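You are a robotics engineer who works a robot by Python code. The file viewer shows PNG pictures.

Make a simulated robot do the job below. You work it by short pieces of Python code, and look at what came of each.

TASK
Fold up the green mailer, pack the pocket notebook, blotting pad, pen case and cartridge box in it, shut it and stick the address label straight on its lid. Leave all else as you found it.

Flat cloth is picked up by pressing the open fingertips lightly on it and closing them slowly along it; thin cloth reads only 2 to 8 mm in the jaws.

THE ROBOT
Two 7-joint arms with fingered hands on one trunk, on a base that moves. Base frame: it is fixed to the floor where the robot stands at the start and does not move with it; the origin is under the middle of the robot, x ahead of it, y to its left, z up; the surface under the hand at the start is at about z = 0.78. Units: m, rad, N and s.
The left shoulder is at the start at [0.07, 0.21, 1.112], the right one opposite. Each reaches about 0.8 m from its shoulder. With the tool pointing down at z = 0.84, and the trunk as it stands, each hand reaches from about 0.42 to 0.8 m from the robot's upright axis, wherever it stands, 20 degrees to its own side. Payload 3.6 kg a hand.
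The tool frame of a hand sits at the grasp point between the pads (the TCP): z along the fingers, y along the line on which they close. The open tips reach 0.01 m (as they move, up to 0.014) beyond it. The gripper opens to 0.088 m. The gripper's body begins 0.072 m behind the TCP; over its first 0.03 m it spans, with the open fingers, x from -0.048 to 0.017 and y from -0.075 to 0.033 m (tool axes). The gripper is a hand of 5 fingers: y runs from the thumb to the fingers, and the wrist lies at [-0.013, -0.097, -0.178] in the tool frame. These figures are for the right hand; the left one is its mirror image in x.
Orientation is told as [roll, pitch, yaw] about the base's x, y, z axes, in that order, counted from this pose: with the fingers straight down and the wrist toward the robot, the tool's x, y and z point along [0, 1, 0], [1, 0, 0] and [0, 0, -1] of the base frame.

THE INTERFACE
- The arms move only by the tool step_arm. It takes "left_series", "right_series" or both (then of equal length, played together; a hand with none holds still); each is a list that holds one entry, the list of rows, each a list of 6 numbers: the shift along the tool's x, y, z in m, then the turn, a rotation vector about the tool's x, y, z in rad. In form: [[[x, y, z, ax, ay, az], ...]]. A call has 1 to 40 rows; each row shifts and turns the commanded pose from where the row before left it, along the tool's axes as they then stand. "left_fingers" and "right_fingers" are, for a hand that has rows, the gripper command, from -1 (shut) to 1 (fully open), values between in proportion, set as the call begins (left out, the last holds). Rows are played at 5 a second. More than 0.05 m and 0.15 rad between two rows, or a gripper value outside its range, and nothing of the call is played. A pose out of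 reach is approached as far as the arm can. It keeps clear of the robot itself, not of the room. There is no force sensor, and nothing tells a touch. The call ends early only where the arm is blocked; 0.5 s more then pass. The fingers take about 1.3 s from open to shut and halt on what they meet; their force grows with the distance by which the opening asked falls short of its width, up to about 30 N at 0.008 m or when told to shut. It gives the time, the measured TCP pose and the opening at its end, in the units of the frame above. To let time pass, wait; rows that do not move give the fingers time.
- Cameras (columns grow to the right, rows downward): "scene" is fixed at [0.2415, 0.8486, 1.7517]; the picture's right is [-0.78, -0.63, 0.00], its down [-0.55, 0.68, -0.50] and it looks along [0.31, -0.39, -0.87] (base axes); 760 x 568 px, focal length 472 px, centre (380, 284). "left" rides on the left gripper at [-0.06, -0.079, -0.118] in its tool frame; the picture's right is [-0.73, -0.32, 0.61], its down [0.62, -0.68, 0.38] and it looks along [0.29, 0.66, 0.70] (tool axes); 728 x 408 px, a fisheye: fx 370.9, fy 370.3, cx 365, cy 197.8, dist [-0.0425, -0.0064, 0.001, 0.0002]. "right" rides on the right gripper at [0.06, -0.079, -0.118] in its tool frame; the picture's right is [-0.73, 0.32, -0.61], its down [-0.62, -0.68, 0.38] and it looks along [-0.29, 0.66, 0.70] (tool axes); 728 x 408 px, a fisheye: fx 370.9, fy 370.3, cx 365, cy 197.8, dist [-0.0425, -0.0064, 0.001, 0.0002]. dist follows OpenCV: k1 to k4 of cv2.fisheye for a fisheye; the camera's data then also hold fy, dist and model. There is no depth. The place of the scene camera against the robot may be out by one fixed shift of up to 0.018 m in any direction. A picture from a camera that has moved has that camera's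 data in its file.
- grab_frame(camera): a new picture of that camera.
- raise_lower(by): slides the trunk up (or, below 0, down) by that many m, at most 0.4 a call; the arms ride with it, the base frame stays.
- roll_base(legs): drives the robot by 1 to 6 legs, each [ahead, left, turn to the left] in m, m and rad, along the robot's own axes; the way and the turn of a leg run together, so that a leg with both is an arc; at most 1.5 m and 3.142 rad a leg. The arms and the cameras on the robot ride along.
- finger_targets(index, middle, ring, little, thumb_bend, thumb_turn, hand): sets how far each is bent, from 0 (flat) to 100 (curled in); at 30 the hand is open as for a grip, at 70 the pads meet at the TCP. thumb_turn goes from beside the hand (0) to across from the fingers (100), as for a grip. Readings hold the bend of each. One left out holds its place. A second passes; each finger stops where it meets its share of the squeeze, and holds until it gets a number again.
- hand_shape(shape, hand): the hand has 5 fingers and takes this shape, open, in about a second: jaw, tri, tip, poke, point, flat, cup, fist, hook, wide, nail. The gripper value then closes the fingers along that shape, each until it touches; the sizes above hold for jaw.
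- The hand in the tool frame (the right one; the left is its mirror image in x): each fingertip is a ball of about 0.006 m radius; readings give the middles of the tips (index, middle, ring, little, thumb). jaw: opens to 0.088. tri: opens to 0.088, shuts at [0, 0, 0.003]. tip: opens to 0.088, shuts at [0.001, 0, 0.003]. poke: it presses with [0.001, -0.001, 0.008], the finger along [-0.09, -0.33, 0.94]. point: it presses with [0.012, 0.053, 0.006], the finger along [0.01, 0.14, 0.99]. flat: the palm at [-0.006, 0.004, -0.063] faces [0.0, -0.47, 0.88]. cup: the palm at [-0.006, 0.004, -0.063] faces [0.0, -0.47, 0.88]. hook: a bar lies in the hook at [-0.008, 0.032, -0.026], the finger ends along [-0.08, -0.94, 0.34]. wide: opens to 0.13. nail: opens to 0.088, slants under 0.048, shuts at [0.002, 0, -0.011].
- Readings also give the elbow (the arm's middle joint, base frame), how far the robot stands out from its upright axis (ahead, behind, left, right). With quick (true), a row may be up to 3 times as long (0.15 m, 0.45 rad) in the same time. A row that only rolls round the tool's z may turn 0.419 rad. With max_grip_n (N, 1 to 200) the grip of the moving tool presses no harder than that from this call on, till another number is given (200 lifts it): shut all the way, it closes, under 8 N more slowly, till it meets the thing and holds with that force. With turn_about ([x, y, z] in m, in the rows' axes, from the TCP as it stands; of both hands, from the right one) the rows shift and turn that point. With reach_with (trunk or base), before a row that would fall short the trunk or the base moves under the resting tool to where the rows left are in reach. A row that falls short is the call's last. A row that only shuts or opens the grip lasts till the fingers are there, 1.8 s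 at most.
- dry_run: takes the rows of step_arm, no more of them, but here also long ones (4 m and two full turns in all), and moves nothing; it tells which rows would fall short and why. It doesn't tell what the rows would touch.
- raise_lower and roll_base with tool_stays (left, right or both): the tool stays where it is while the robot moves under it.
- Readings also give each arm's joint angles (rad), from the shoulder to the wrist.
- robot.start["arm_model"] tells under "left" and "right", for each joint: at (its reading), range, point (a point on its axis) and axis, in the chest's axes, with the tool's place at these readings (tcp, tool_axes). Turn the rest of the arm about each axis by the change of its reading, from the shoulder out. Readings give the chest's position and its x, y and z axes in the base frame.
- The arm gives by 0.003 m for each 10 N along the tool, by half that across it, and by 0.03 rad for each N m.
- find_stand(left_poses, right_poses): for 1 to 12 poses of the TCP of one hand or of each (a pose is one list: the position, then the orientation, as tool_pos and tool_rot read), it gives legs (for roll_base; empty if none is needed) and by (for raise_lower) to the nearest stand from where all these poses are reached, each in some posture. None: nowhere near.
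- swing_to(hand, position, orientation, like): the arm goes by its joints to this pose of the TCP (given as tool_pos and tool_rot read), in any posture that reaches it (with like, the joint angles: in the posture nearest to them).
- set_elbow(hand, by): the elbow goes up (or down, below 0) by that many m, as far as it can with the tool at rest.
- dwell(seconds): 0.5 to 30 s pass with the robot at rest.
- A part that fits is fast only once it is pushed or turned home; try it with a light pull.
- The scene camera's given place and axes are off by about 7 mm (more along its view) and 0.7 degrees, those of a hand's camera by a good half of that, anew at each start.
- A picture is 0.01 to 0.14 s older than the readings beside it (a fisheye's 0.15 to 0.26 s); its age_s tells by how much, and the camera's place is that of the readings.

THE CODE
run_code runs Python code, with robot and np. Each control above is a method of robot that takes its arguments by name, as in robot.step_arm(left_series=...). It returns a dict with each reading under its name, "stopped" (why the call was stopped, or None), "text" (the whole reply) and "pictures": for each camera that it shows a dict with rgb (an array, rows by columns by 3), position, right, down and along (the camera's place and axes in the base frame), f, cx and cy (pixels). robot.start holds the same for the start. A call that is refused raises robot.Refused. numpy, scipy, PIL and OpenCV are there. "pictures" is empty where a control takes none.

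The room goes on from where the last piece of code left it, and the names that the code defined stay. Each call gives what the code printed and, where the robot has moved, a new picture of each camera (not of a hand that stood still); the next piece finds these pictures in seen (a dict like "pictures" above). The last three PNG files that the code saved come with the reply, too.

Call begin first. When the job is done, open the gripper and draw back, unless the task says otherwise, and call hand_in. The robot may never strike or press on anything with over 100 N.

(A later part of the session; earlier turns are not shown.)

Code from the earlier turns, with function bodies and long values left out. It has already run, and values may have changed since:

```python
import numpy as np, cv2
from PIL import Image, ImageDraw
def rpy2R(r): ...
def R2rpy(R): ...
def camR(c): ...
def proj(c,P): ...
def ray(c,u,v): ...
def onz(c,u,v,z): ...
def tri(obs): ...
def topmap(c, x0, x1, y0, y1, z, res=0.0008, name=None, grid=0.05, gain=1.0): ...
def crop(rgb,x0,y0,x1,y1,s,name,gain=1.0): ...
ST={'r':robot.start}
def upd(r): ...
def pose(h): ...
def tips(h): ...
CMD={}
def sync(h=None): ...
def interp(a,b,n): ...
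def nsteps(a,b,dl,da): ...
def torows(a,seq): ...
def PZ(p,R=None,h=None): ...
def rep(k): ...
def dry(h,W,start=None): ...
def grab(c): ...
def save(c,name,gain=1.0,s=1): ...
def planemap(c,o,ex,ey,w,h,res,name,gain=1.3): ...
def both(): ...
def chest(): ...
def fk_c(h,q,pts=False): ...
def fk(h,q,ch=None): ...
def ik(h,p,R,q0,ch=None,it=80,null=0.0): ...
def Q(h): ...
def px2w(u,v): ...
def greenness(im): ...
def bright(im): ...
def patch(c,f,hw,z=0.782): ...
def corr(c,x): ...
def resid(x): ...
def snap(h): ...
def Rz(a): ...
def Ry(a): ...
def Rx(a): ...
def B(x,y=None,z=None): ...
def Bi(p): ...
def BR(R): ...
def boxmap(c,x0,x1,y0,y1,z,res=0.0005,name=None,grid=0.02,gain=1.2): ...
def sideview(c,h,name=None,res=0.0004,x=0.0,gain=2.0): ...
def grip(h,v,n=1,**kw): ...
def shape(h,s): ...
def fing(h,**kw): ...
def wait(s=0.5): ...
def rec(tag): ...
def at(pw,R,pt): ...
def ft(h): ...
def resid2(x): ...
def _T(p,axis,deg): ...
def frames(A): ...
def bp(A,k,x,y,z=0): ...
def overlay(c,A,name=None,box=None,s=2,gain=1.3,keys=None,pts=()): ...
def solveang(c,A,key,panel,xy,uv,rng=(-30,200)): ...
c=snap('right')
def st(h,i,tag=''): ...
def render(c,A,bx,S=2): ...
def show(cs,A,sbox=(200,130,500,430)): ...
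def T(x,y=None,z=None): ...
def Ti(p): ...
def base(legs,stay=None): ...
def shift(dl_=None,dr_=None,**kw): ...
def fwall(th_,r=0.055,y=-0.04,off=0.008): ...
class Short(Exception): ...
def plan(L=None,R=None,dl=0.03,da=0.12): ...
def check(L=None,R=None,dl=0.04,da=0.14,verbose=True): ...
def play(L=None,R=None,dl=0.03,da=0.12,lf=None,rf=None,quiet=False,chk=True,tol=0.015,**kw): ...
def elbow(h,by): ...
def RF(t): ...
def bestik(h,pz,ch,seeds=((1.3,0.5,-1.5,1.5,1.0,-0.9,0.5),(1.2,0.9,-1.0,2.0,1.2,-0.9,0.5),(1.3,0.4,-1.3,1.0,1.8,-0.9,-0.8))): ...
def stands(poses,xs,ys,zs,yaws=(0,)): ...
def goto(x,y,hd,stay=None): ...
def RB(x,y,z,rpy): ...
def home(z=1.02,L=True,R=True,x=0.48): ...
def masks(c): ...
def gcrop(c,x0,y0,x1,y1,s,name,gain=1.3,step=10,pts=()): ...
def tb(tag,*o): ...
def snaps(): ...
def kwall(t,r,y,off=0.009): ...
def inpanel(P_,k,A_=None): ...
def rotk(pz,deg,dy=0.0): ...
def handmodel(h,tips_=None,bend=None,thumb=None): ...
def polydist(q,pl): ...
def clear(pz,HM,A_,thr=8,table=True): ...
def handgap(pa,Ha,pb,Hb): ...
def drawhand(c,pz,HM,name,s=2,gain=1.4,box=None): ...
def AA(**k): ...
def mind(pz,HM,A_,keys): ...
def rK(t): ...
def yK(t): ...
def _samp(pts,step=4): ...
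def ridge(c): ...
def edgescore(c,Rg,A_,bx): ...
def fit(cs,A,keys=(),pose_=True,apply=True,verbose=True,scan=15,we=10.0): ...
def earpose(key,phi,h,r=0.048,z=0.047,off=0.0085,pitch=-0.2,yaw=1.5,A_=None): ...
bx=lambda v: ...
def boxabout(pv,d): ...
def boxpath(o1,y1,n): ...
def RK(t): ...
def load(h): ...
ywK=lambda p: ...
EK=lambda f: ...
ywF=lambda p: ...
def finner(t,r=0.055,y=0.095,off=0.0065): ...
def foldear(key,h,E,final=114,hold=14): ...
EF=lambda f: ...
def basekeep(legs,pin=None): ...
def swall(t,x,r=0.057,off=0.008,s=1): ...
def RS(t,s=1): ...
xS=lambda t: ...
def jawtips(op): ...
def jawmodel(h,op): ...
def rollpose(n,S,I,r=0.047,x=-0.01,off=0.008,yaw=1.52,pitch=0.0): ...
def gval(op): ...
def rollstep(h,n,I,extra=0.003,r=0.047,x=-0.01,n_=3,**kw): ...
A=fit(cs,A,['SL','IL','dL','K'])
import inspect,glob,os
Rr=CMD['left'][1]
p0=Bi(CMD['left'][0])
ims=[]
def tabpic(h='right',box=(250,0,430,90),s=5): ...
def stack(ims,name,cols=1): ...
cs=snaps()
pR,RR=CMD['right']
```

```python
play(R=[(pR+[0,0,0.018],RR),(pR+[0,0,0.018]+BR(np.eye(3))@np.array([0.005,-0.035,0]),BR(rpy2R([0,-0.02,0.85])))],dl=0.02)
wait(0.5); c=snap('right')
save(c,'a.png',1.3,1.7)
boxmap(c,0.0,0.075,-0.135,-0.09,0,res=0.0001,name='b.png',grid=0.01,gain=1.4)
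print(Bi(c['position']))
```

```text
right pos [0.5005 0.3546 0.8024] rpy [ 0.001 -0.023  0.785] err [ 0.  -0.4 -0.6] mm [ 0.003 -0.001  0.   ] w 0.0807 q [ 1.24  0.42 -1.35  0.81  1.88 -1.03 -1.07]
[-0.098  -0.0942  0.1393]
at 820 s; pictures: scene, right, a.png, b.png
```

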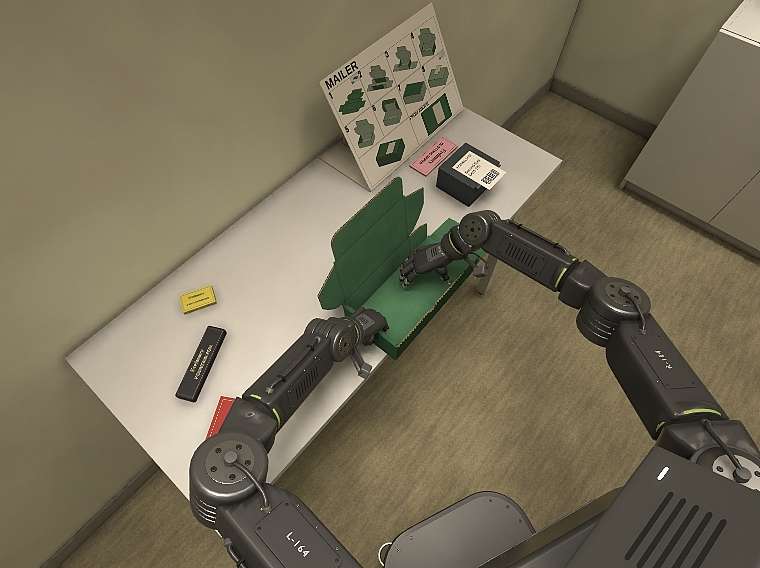

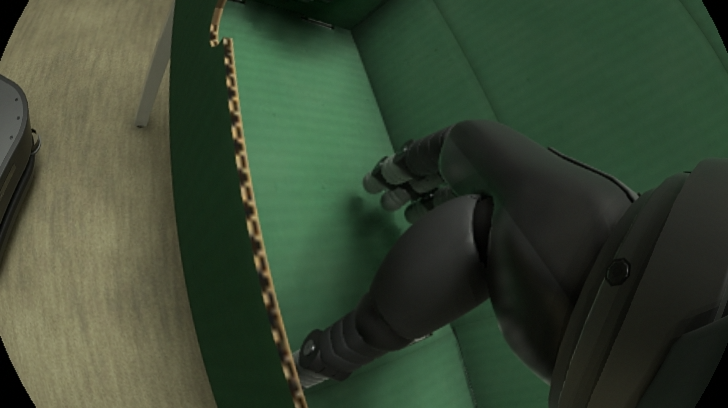

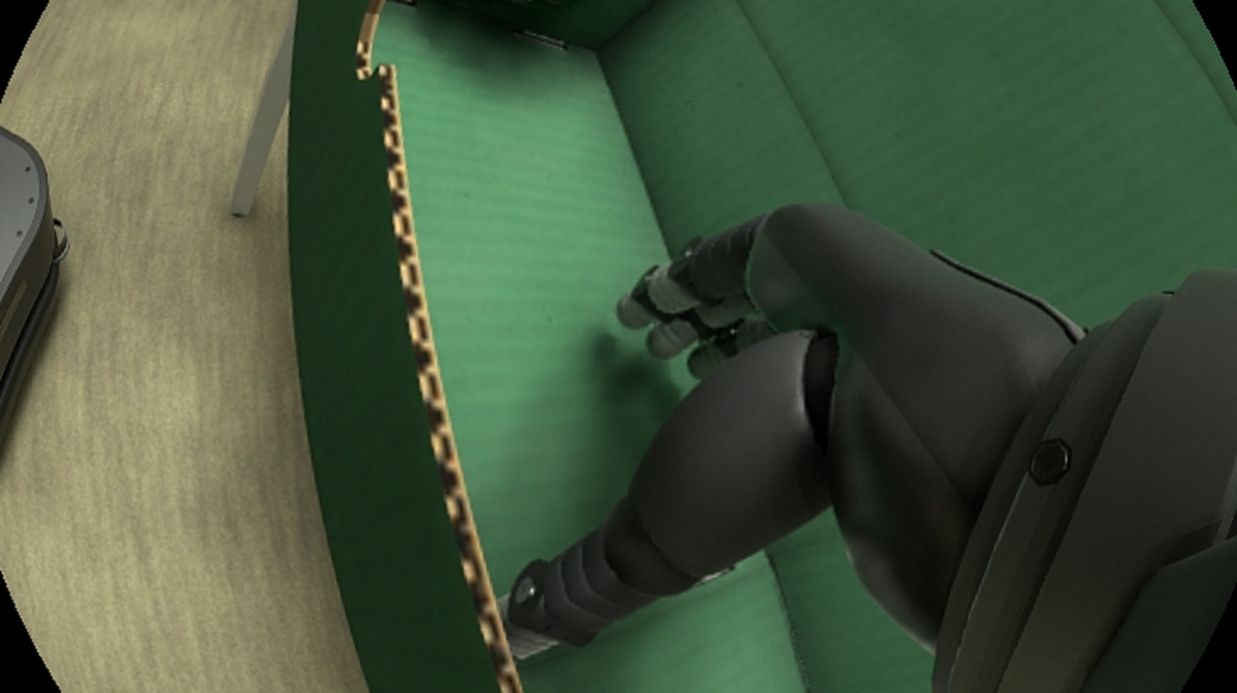

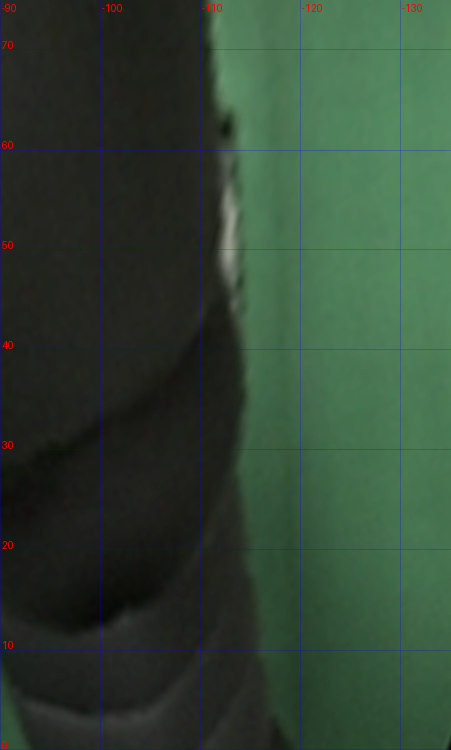

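```python
play(R=[(pR+[0,0,0.018],RR),(pR+[0,0,0.002],RR)],dl=0.01)
cs=snaps(); A.update(fit(cs,A,['F','K'],scan=6))
HM=handmodel('left'); pz=pose('left')
Pw=Bi(pz[0]+HM[0]@pz[1].T)*1000
for p,r,t in zip(Pw,HM[1]*1000,HM[2]):
    dy=max(0,106-p[1],p[1]-119.5)
    if dy<r and p[2]>60: print(t,np.round(p),round(r), 'gap',round(p[2]-np.sqrt(r*r-dy*dy)-76.5))
crop(cs[2],250,0,430,90,7,'c.png',2.2); save(cs[1],'b.png',1.3,1.7)
print(load('left'),load('right'))
```

```text
right pos [0.498  0.3897 0.7912] rpy [-0.004 -0.029  0.908] err [ 0.2 -0.6  4.2] mm [ 0.005 -0.009 -0.003] w 0.0809 q [ 1.22  0.39 -1.34  0.84  1.87 -1.06 -1.13]
box [ 0.5101  0.4247 -0.0072] {'F': 89.7, 'K': 84.5}
palm [25. 97. 93.] 11 gap 10
palm [ 24. 112.  99.] 12 gap 10
palm [ 23. 128. 105.] 14 gap 18
palm [11. 97. 93.] 11 gap 10
palm [ 11. 113.  99.] 12 gap 10
palm [ 10. 128. 105.] 14 gap 18
palm [-2. 97. 93.] 11 gap 9
palm [ -2. 113.  99.] 12 gap 10
palm [ -1. 128. 105.] 14 gap 18
palm [-15.  98.  93.] 11 gap 9
palm [-14. 113.  99.] 12 gap 10
palm [-13. 128. 105.] 14 gap 18
littleP [27. 99. 88.] 8 gap 8
littleP [27. 98. 79.] 8 gap 0
(array([ 0.3, -2.5,  0.3]), array([-3., -8., -6.])) (array([ 0.4, -0.6,  4. ]), array([ 7., -9., -6.]))
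at 825 s; pictures: scene, right, c.png, b.png
```

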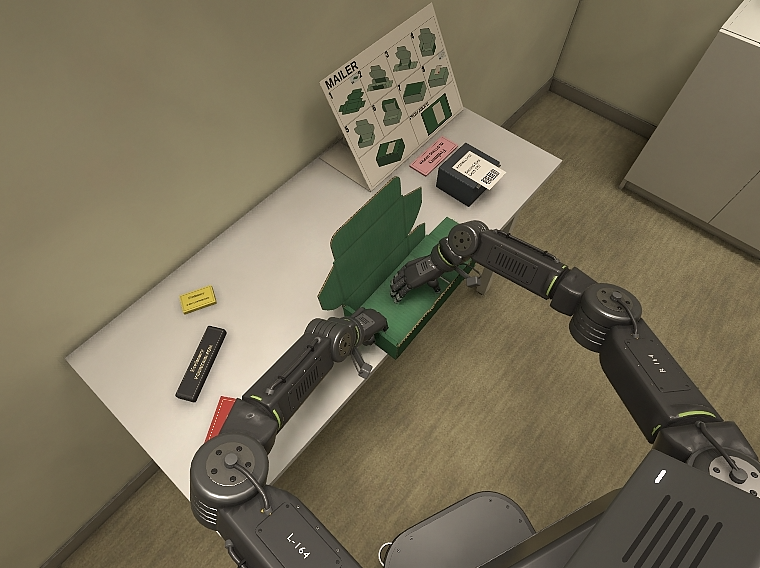

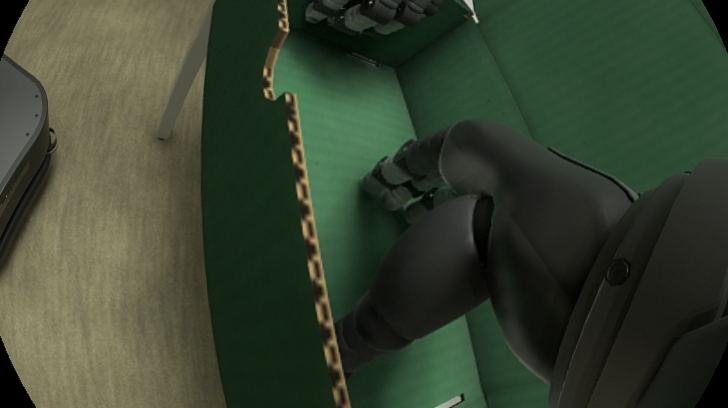

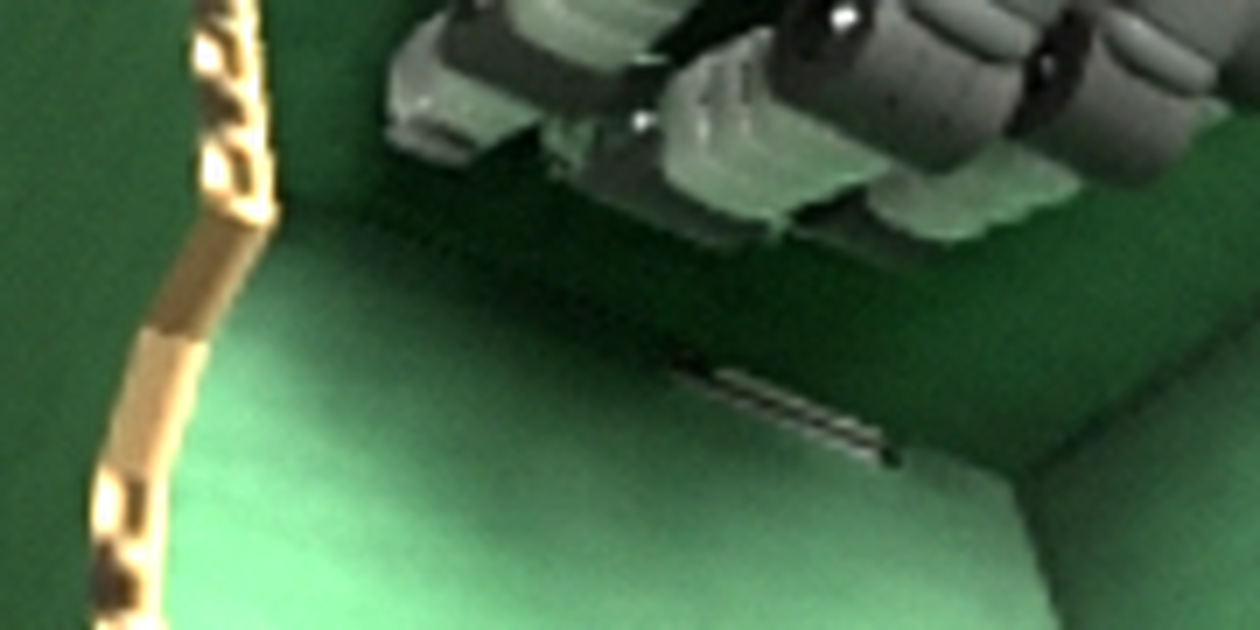

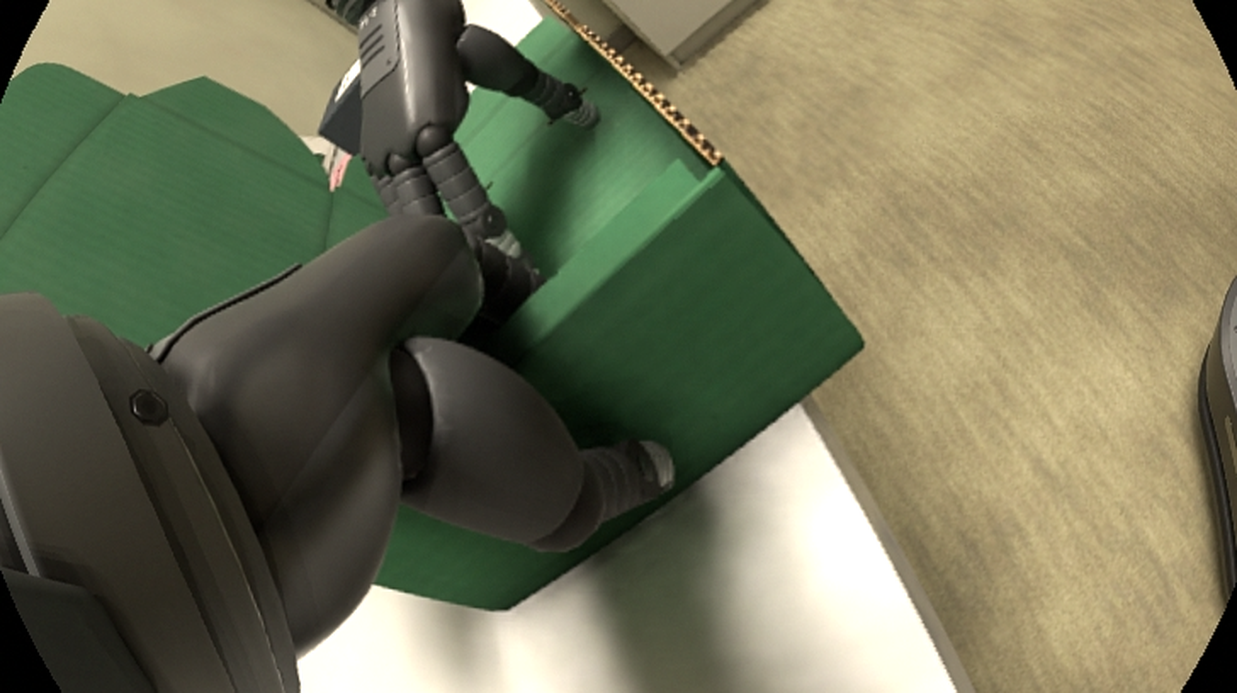

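```python
print(Bi(CMD['left'][0]))
x0=Bi(CMD['left'][0])[0]
play(L=(B(x0,0.1145,0.026),Rr),lf=gval(0.016),dl=0.002,quiet=True); wait(1)
ims=[tabpic()]
for z in (0.020,0.016,0.013,0.010,0.008):
    play(L=(B(x0,0.1145,z),Rr),dl=0.002,quiet=True)
    l=load('left'); print(z,ST['r']['left_grip_width'],np.round(Bi(tips('left'))*1000)[[0,1,4]].tolist(),l); ims.append(tabpic())
    if l[0][2]>3.5: break
stack(ims,'a.png',2)
```

```text
[-0.0095  0.1199  0.0252]
0.02 0.015 [[-13.0, 101.0, 23.0], [-0.0, 104.0, 27.0], [-9.0, 121.0, 23.0]] (array([ 1.3, -0.3,  5.4]), array([ -1., -10.,  -3.]))
at 830 s; pictures: scene, right, left, a.png
```

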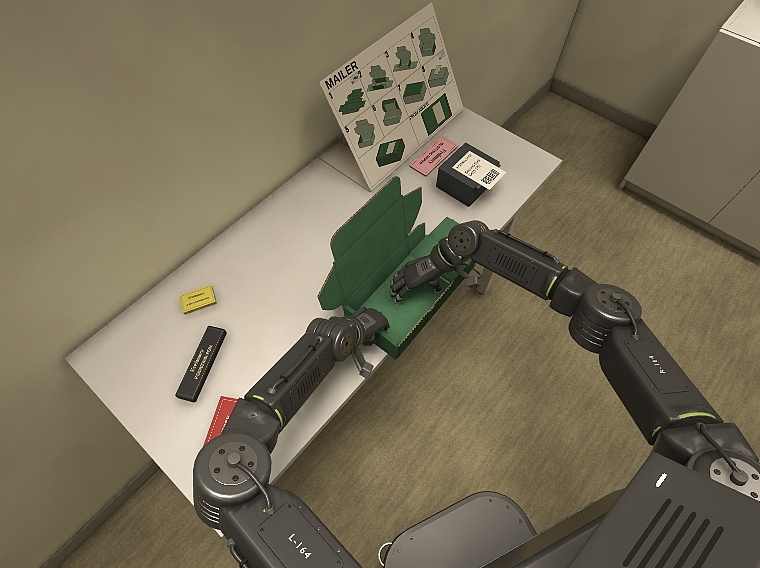

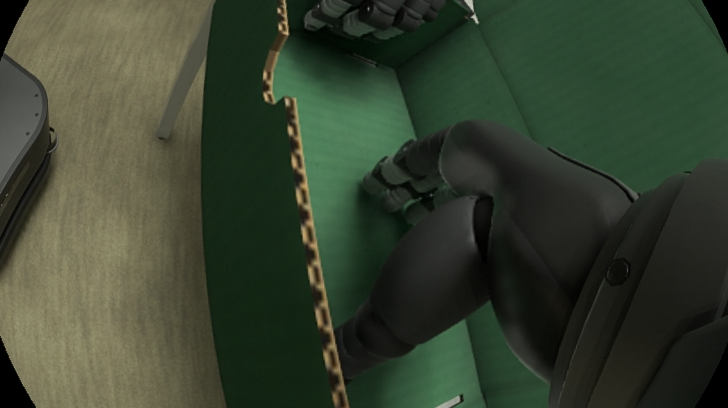

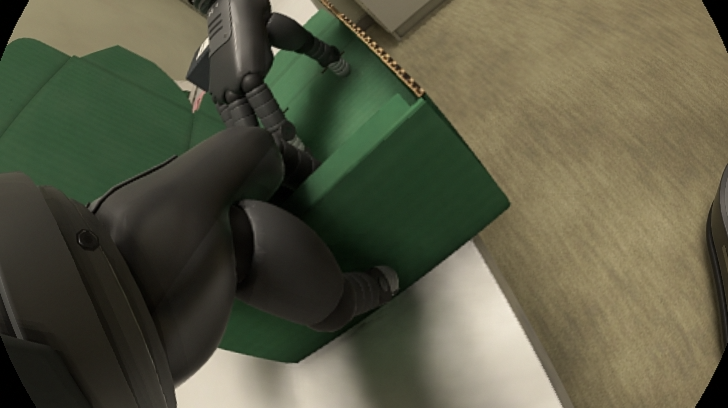

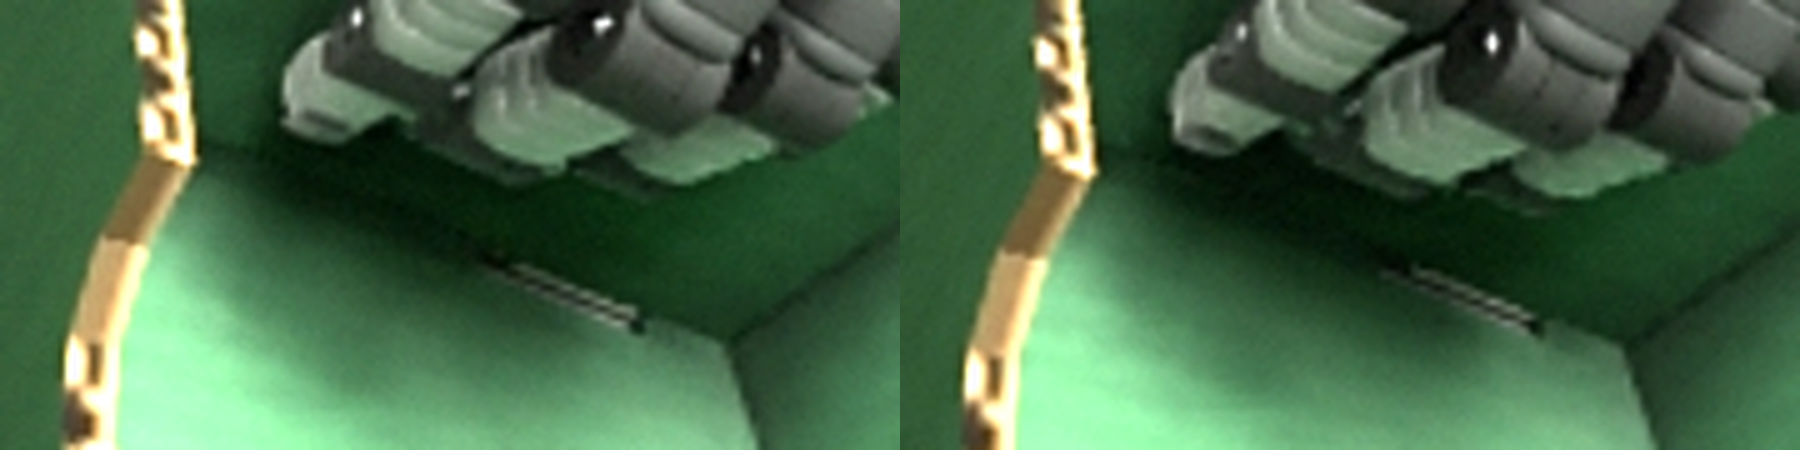

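```python
ims=[]
for op in (0.020,0.024,0.028,0.034):
    play(L=(B(x0,0.1145,0.020),Rr),lf=gval(op),dl=0.002,quiet=True); wait(1)
    print(op,ST['r']['left_grip_width'],np.round(Bi(tips('left'))*1000)[[0,1,4]].tolist(),load('left')); ims.append(tabpic())
stack(ims,'a.png',2)
```

```text
0.02 0.0166 [[-15.0, 101.0, 21.0], [0.0, 105.0, 23.0], [-8.0, 122.0, 22.0]] (array([0.9, 1. , 2.9]), array([-3., -9., -3.]))
0.024 0.0249 [[-15.0, 94.0, 18.0], [0.0, 93.0, 18.0], [-9.0, 131.0, 16.0]] (array([ 0.3, -1.4,  0.1]), array([-3., -7., -4.]))
0.028 0.0275 [[-15.0, 93.0, 18.0], [-0.0, 92.0, 18.0], [-9.0, 133.0, 17.0]] (array([ 0.3, -1.4,  0.2]), array([-3., -7., -4.]))
0.034 0.0346 [[-14.0, 90.0, 19.0], [0.0, 89.0, 18.0], [-9.0, 136.0, 17.0]] (array([ 0.3, -1.2,  0.1]), array([-3., -7., -4.]))
at 843 s; pictures: scene, left, a.png
```

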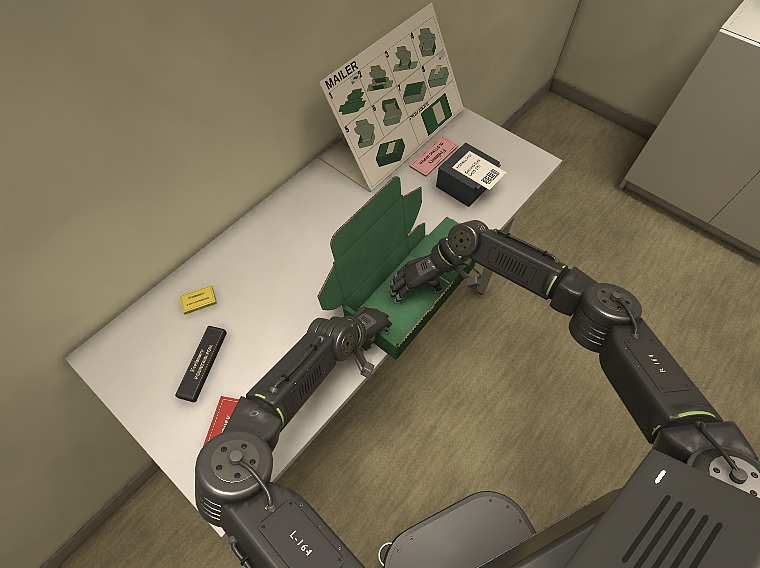

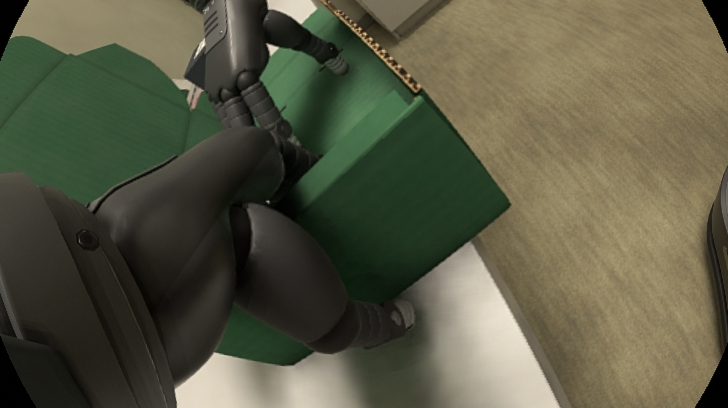

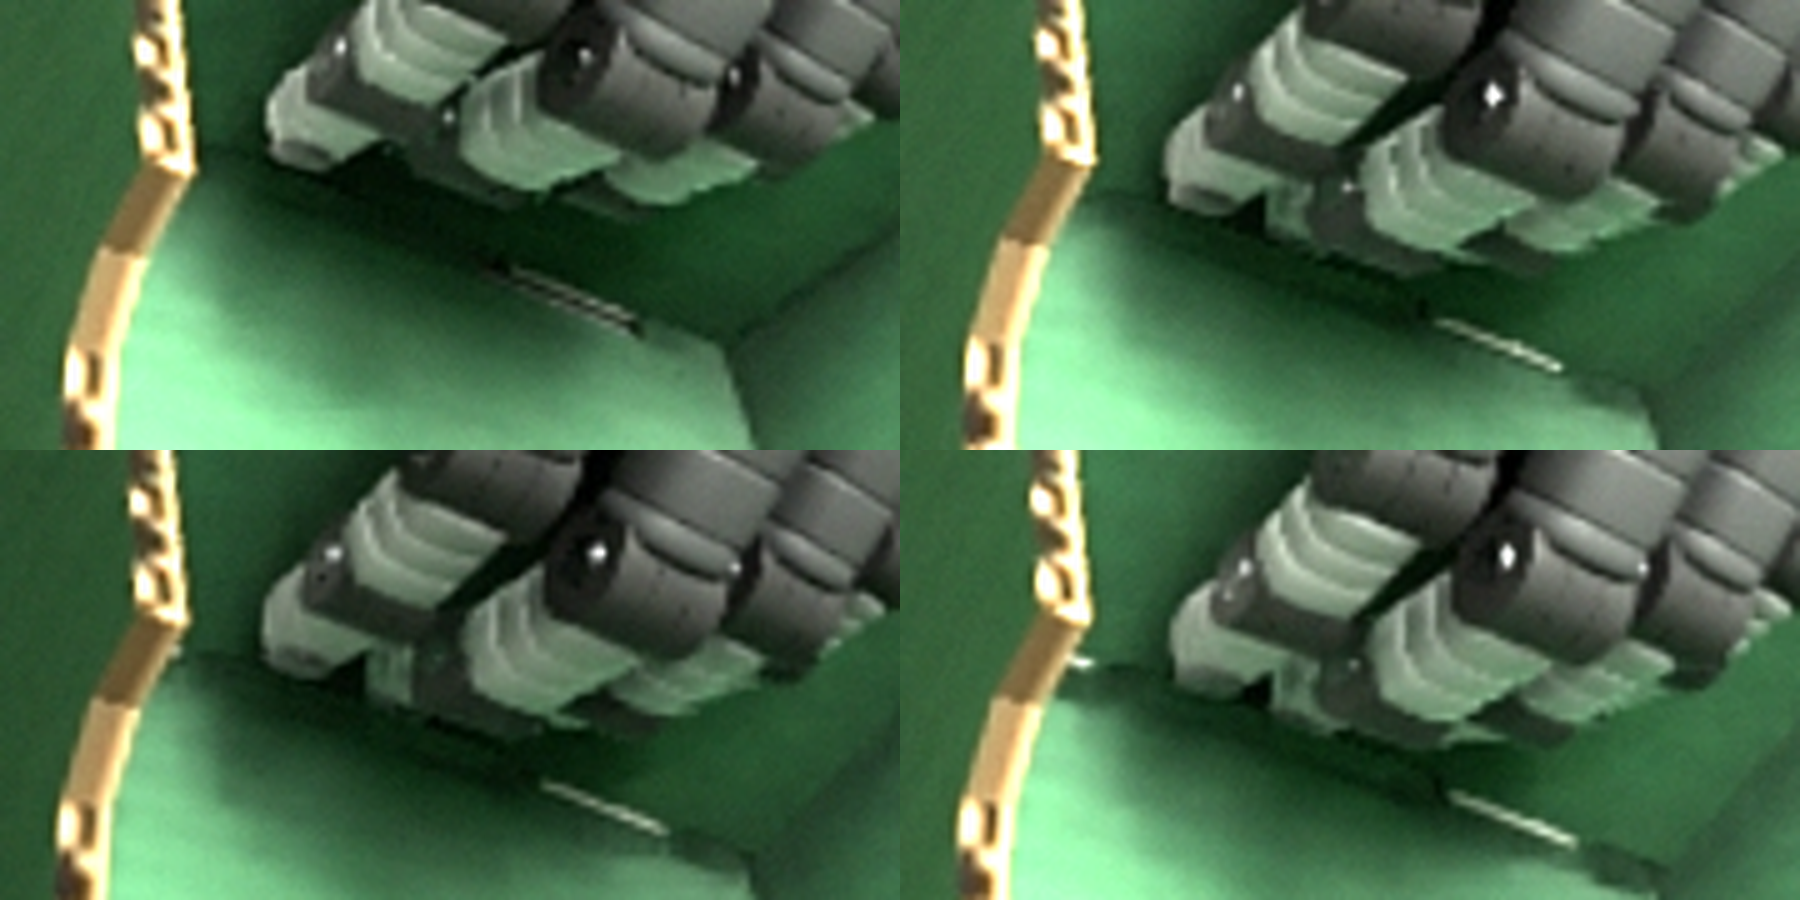

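```python
play(L=(B(x0,0.1145,0.020),Rr),lf=gval(0.025),dl=0.002,quiet=True); wait(1)
ims=[]
for z in (0.017,0.014,0.012,0.010,0.008):
    play(L=(B(x0,0.1145,z),Rr),dl=0.002,quiet=True)
    l=load('left'); print(z,ST['r']['left_grip_width'],np.round(Bi(tips('left'))*1000)[[0,1,4]].tolist(),l); ims.append(tabpic())
    if l[0][2]>3.0: break
stack(ims,'a.png',2)
```

```text
0.017 0.0245 [[-15.0, 94.0, 15.0], [-1.0, 94.0, 16.0], [-9.0, 131.0, 15.0]] (array([ 0.3, -1.7,  0.8]), array([-3., -7., -4.]))
0.014 0.0248 [[-14.0, 94.0, 13.0], [-0.0, 93.0, 14.0], [-9.0, 131.0, 12.0]] (array([ 0.8, -2.1,  1.2]), array([-3., -7., -4.]))
0.012 0.0257 [[-15.0, 94.0, 11.0], [-0.0, 93.0, 11.0], [-9.0, 131.0, 10.0]] (array([ 0.6, -2.2,  0.5]), array([-3., -7., -4.]))
0.01 0.0261 [[-14.0, 94.0, 10.0], [-0.0, 93.0, 10.0], [-9.0, 131.0, 9.0]] (array([ 0.6, -2.3,  1.6]), array([-3., -7., -4.]))
0.008 0.0252 [[-14.0, 95.0, 8.0], [-0.0, 94.0, 8.0], [-9.0, 132.0, 7.0]] (array([ 0.5, -1.4,  1.7]), array([-1., -6., -3.]))
at 855 s; pictures: scene, left, a.png
```

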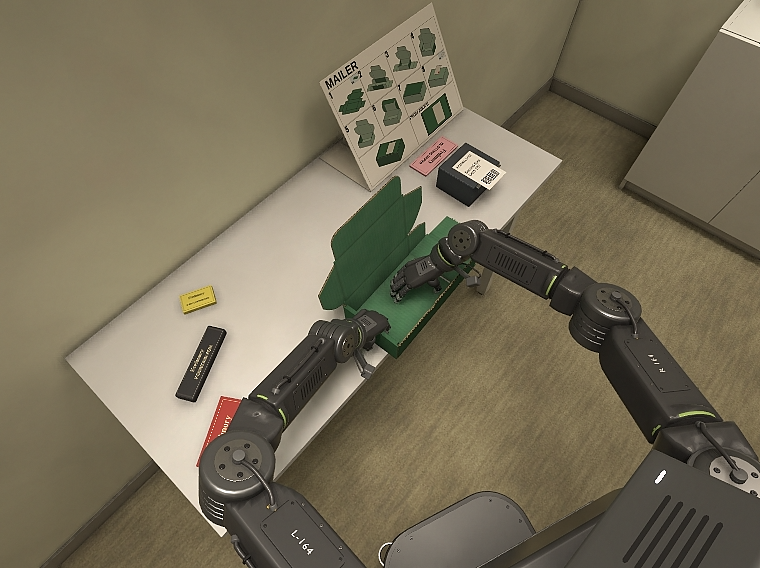

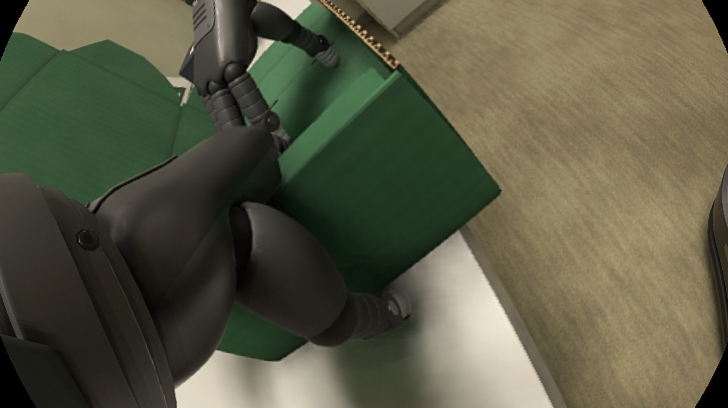

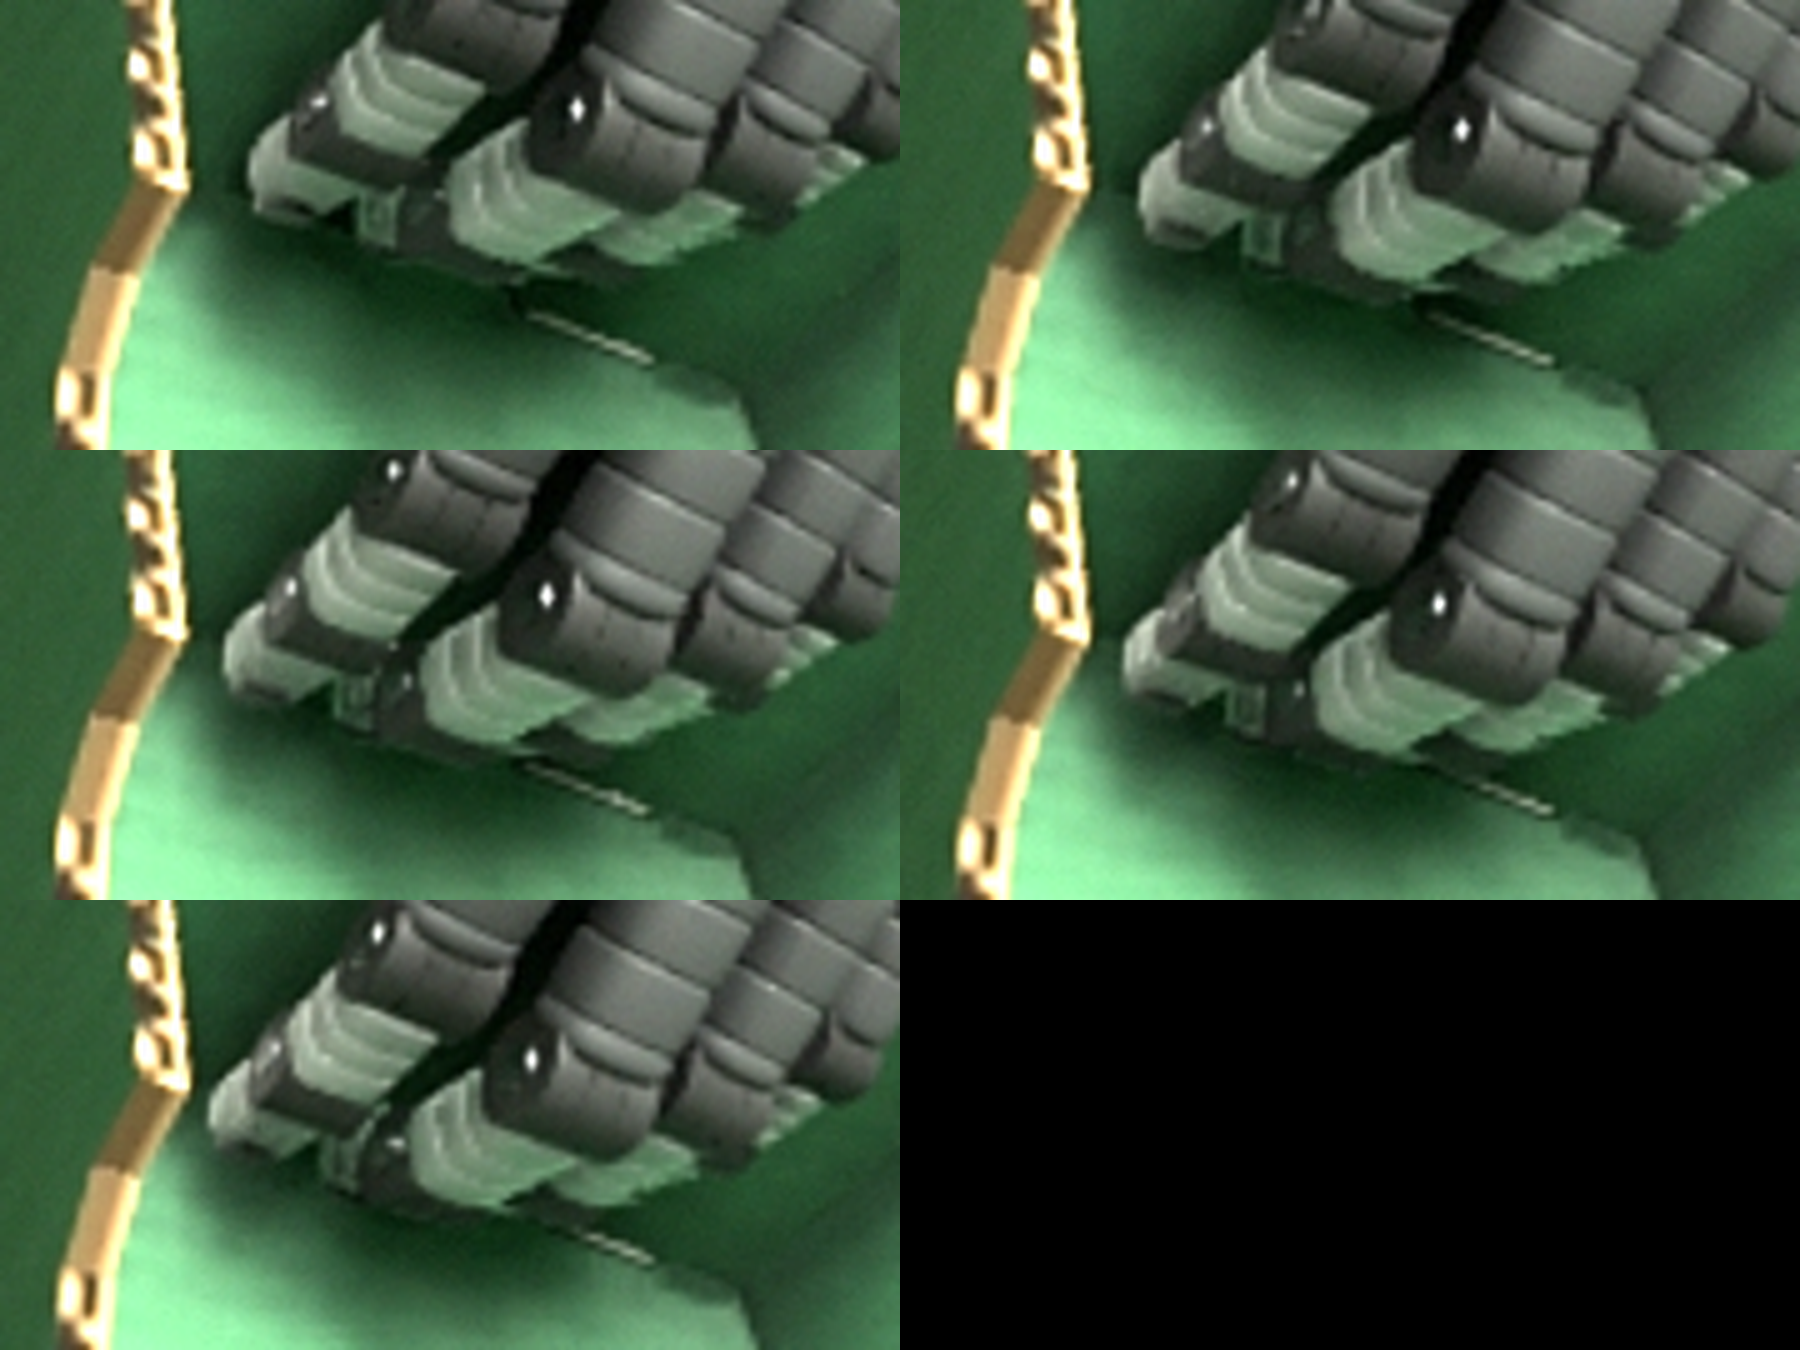

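```python
play(L=(B(x0,0.1145,0.007),Rr),dl=0.002,quiet=True)
ims=[]
for op in (0.021,0.017,0.013,0.009):
    play(L=(B(x0,0.1145,0.007),Rr),lf=gval(op),dl=0.002,quiet=True); wait(0.8)
    print(op,ST['r']['left_grip_width'],np.round(Bi(tips('left'))*1000)[[0,1,4]].tolist(),load('left')); ims.append(tabpic())
stack(ims,'a.png',2)
```

```text
0.021 0.0219 [[-15.0, 94.0, 6.0], [-0.0, 94.0, 7.0], [-9.0, 129.0, 6.0]] (array([ 0.1, -2.7,  2.5]), array([-2., -8., -2.]))
0.017 0.0157 [[-14.0, 99.0, 7.0], [-1.0, 98.0, 7.0], [-10.0, 125.0, 6.0]] (array([ 0.1, -2.9,  2. ]), array([-1., -9., -4.]))
0.013 0.013 [[-15.0, 101.0, 8.0], [0.0, 99.0, 7.0], [-10.0, 123.0, 6.0]] (array([ 0. , -3.1,  1.9]), array([-1., -8., -3.]))
0.009 0.0078 [[-14.0, 102.0, 7.0], [0.0, 100.0, 8.0], [-9.0, 123.0, 7.0]] (array([ 0.1, -2.7,  3.3]), array([-0., -8., -3.]))
at 868 s; pictures: scene, left, a.png
```

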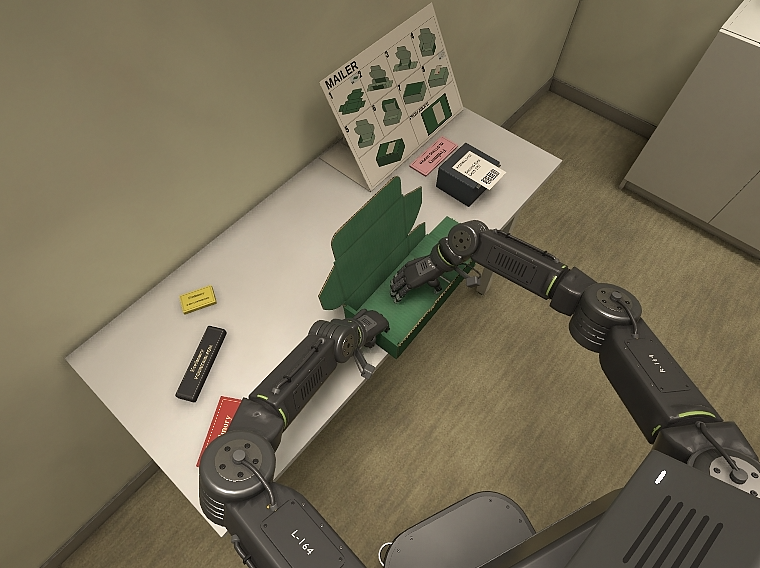

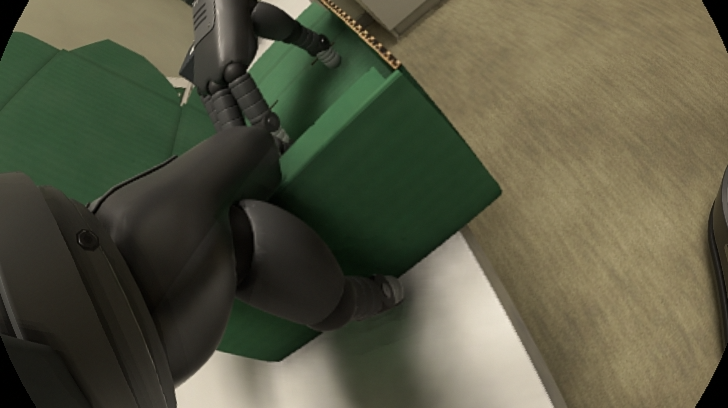

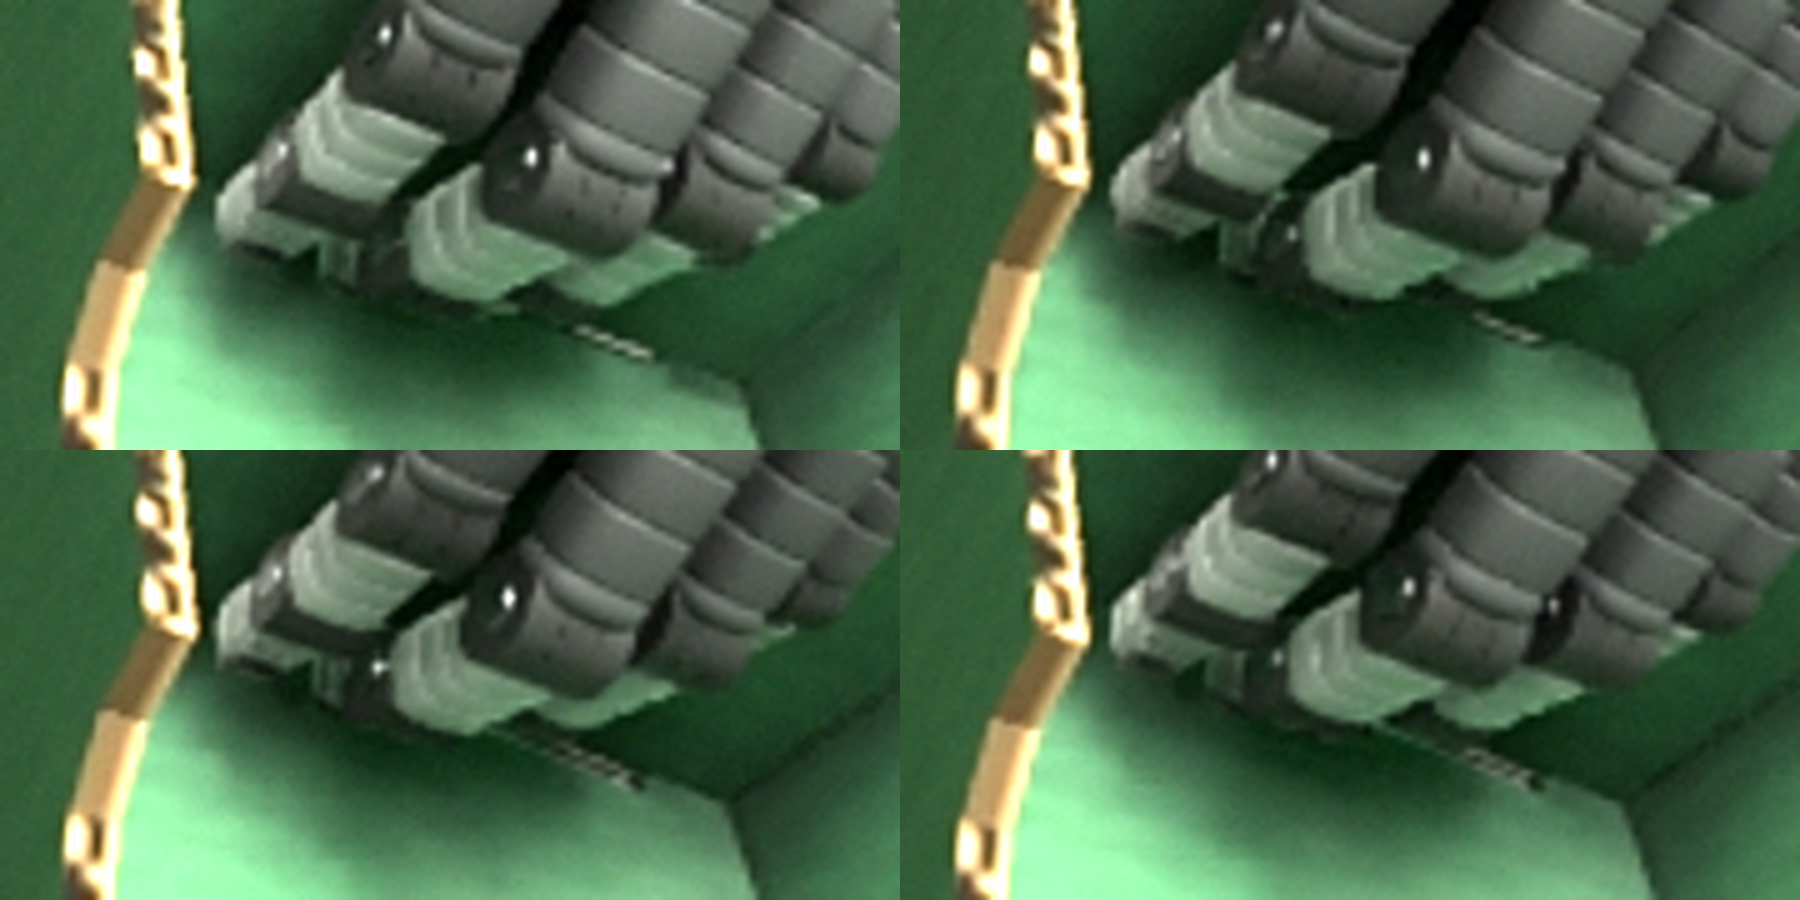

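```python
ims=[]
for op in (0.016,0.026):
    play(L=(B(x0,0.1135,0.008),Rr),lf=gval(op),dl=0.002,quiet=True); wait(0.8)
    print(op,ST['r']['left_grip_width'],np.round(Bi(tips('left'))*1000)[[0,1,4]].tolist(),load('left')); ims.append(tabpic())
stack(ims,'a.png',2)
```

```text
0.016 0.018 [[-17.0, 96.0, 6.0], [-1.0, 96.0, 6.0], [-10.0, 127.0, 7.0]] (array([-1.3, -2. ,  1.3]), array([-3., -6., -3.]))
0.026 0.0265 [[-14.0, 92.0, 8.0], [-1.0, 91.0, 8.0], [-8.0, 131.0, 8.0]] (array([ 0.4, -2.3,  2.7]), array([-4., -9., -1.]))
at 875 s; pictures: scene, left, a.png
```

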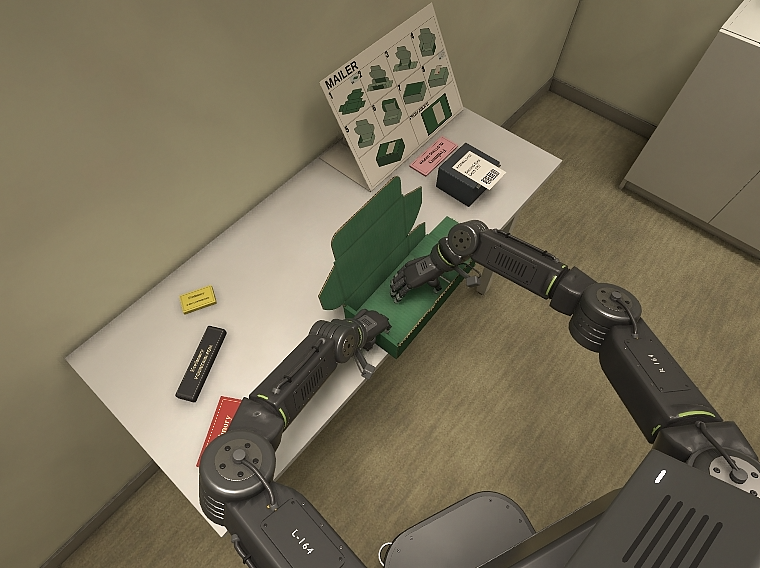

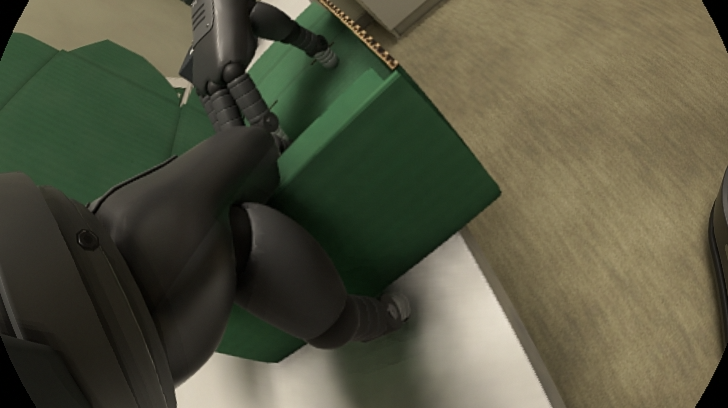

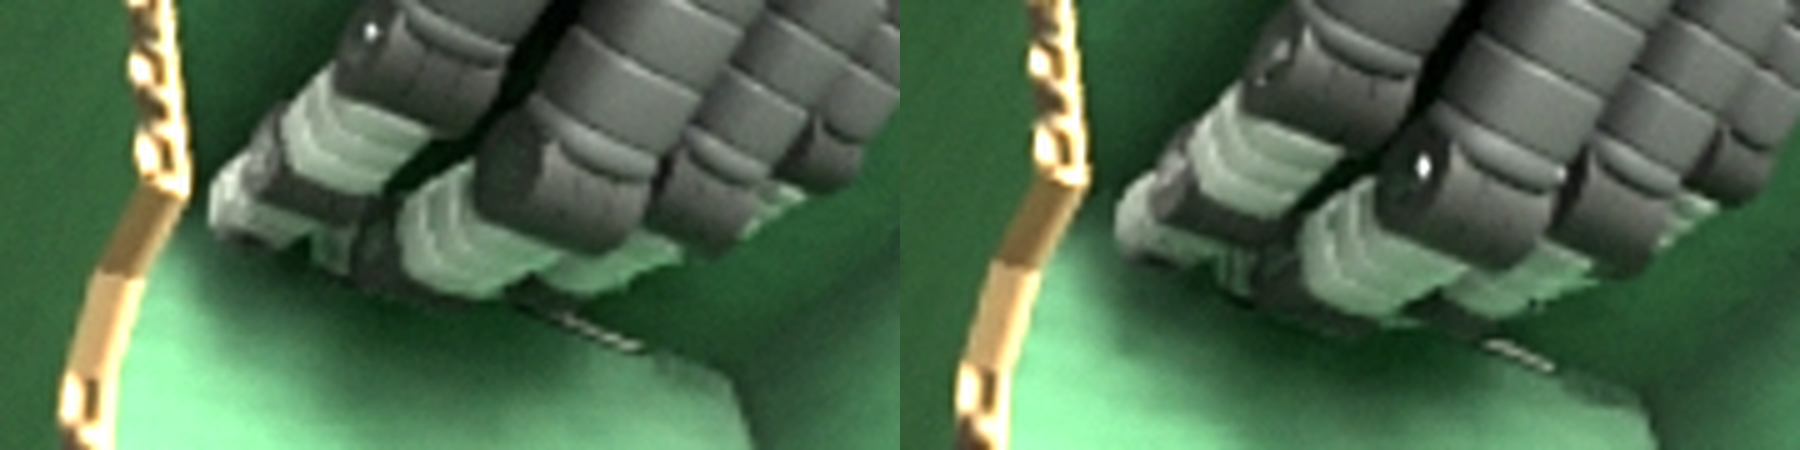

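```python
play(L=(B(x0,0.1145,0.040),Rr),dl=0.006,quiet=True)
play(L=(B(x0,0.1150,0.040),Rr),lf=gval(0.007),dl=0.006,quiet=True); wait(1)
print(ST['r']['left_grip_width'],np.round(Bi(tips('left'))*1000)[[0,1,4]].tolist(),load('left'))
wait(0.5); v1=snap('right')
# higher view, hand lifted out of the box
W1=(B(-0.005,-0.04,0.03),RR); W2=(B(-0.01,-0.01,0.09),BR(rpy2R([0,-0.02,1.35])))
HMr=handmodel('right'); HMl=handmodel('left')
for W in (W1,W2): print(clear(W,HMr,A),handgap(W,HMr,pose('left'),HMl))
print(check(R=[W1,W2]))
print(sorted(glob.glob('*.png')))
```

```text
0.0112 [[-16.0, 103.0, 38.0], [-1.0, 103.0, 39.0], [-11.0, 119.0, 39.0]] (array([-0.4, -2.7,  0.2]), array([-2., -3., -5.]))
[] indexP-middleP 74
[] index-middleP 31
check 5 ok
{}
['a.png', 'b.png', 'c.png']
at 882 s; pictures: scene, left
```

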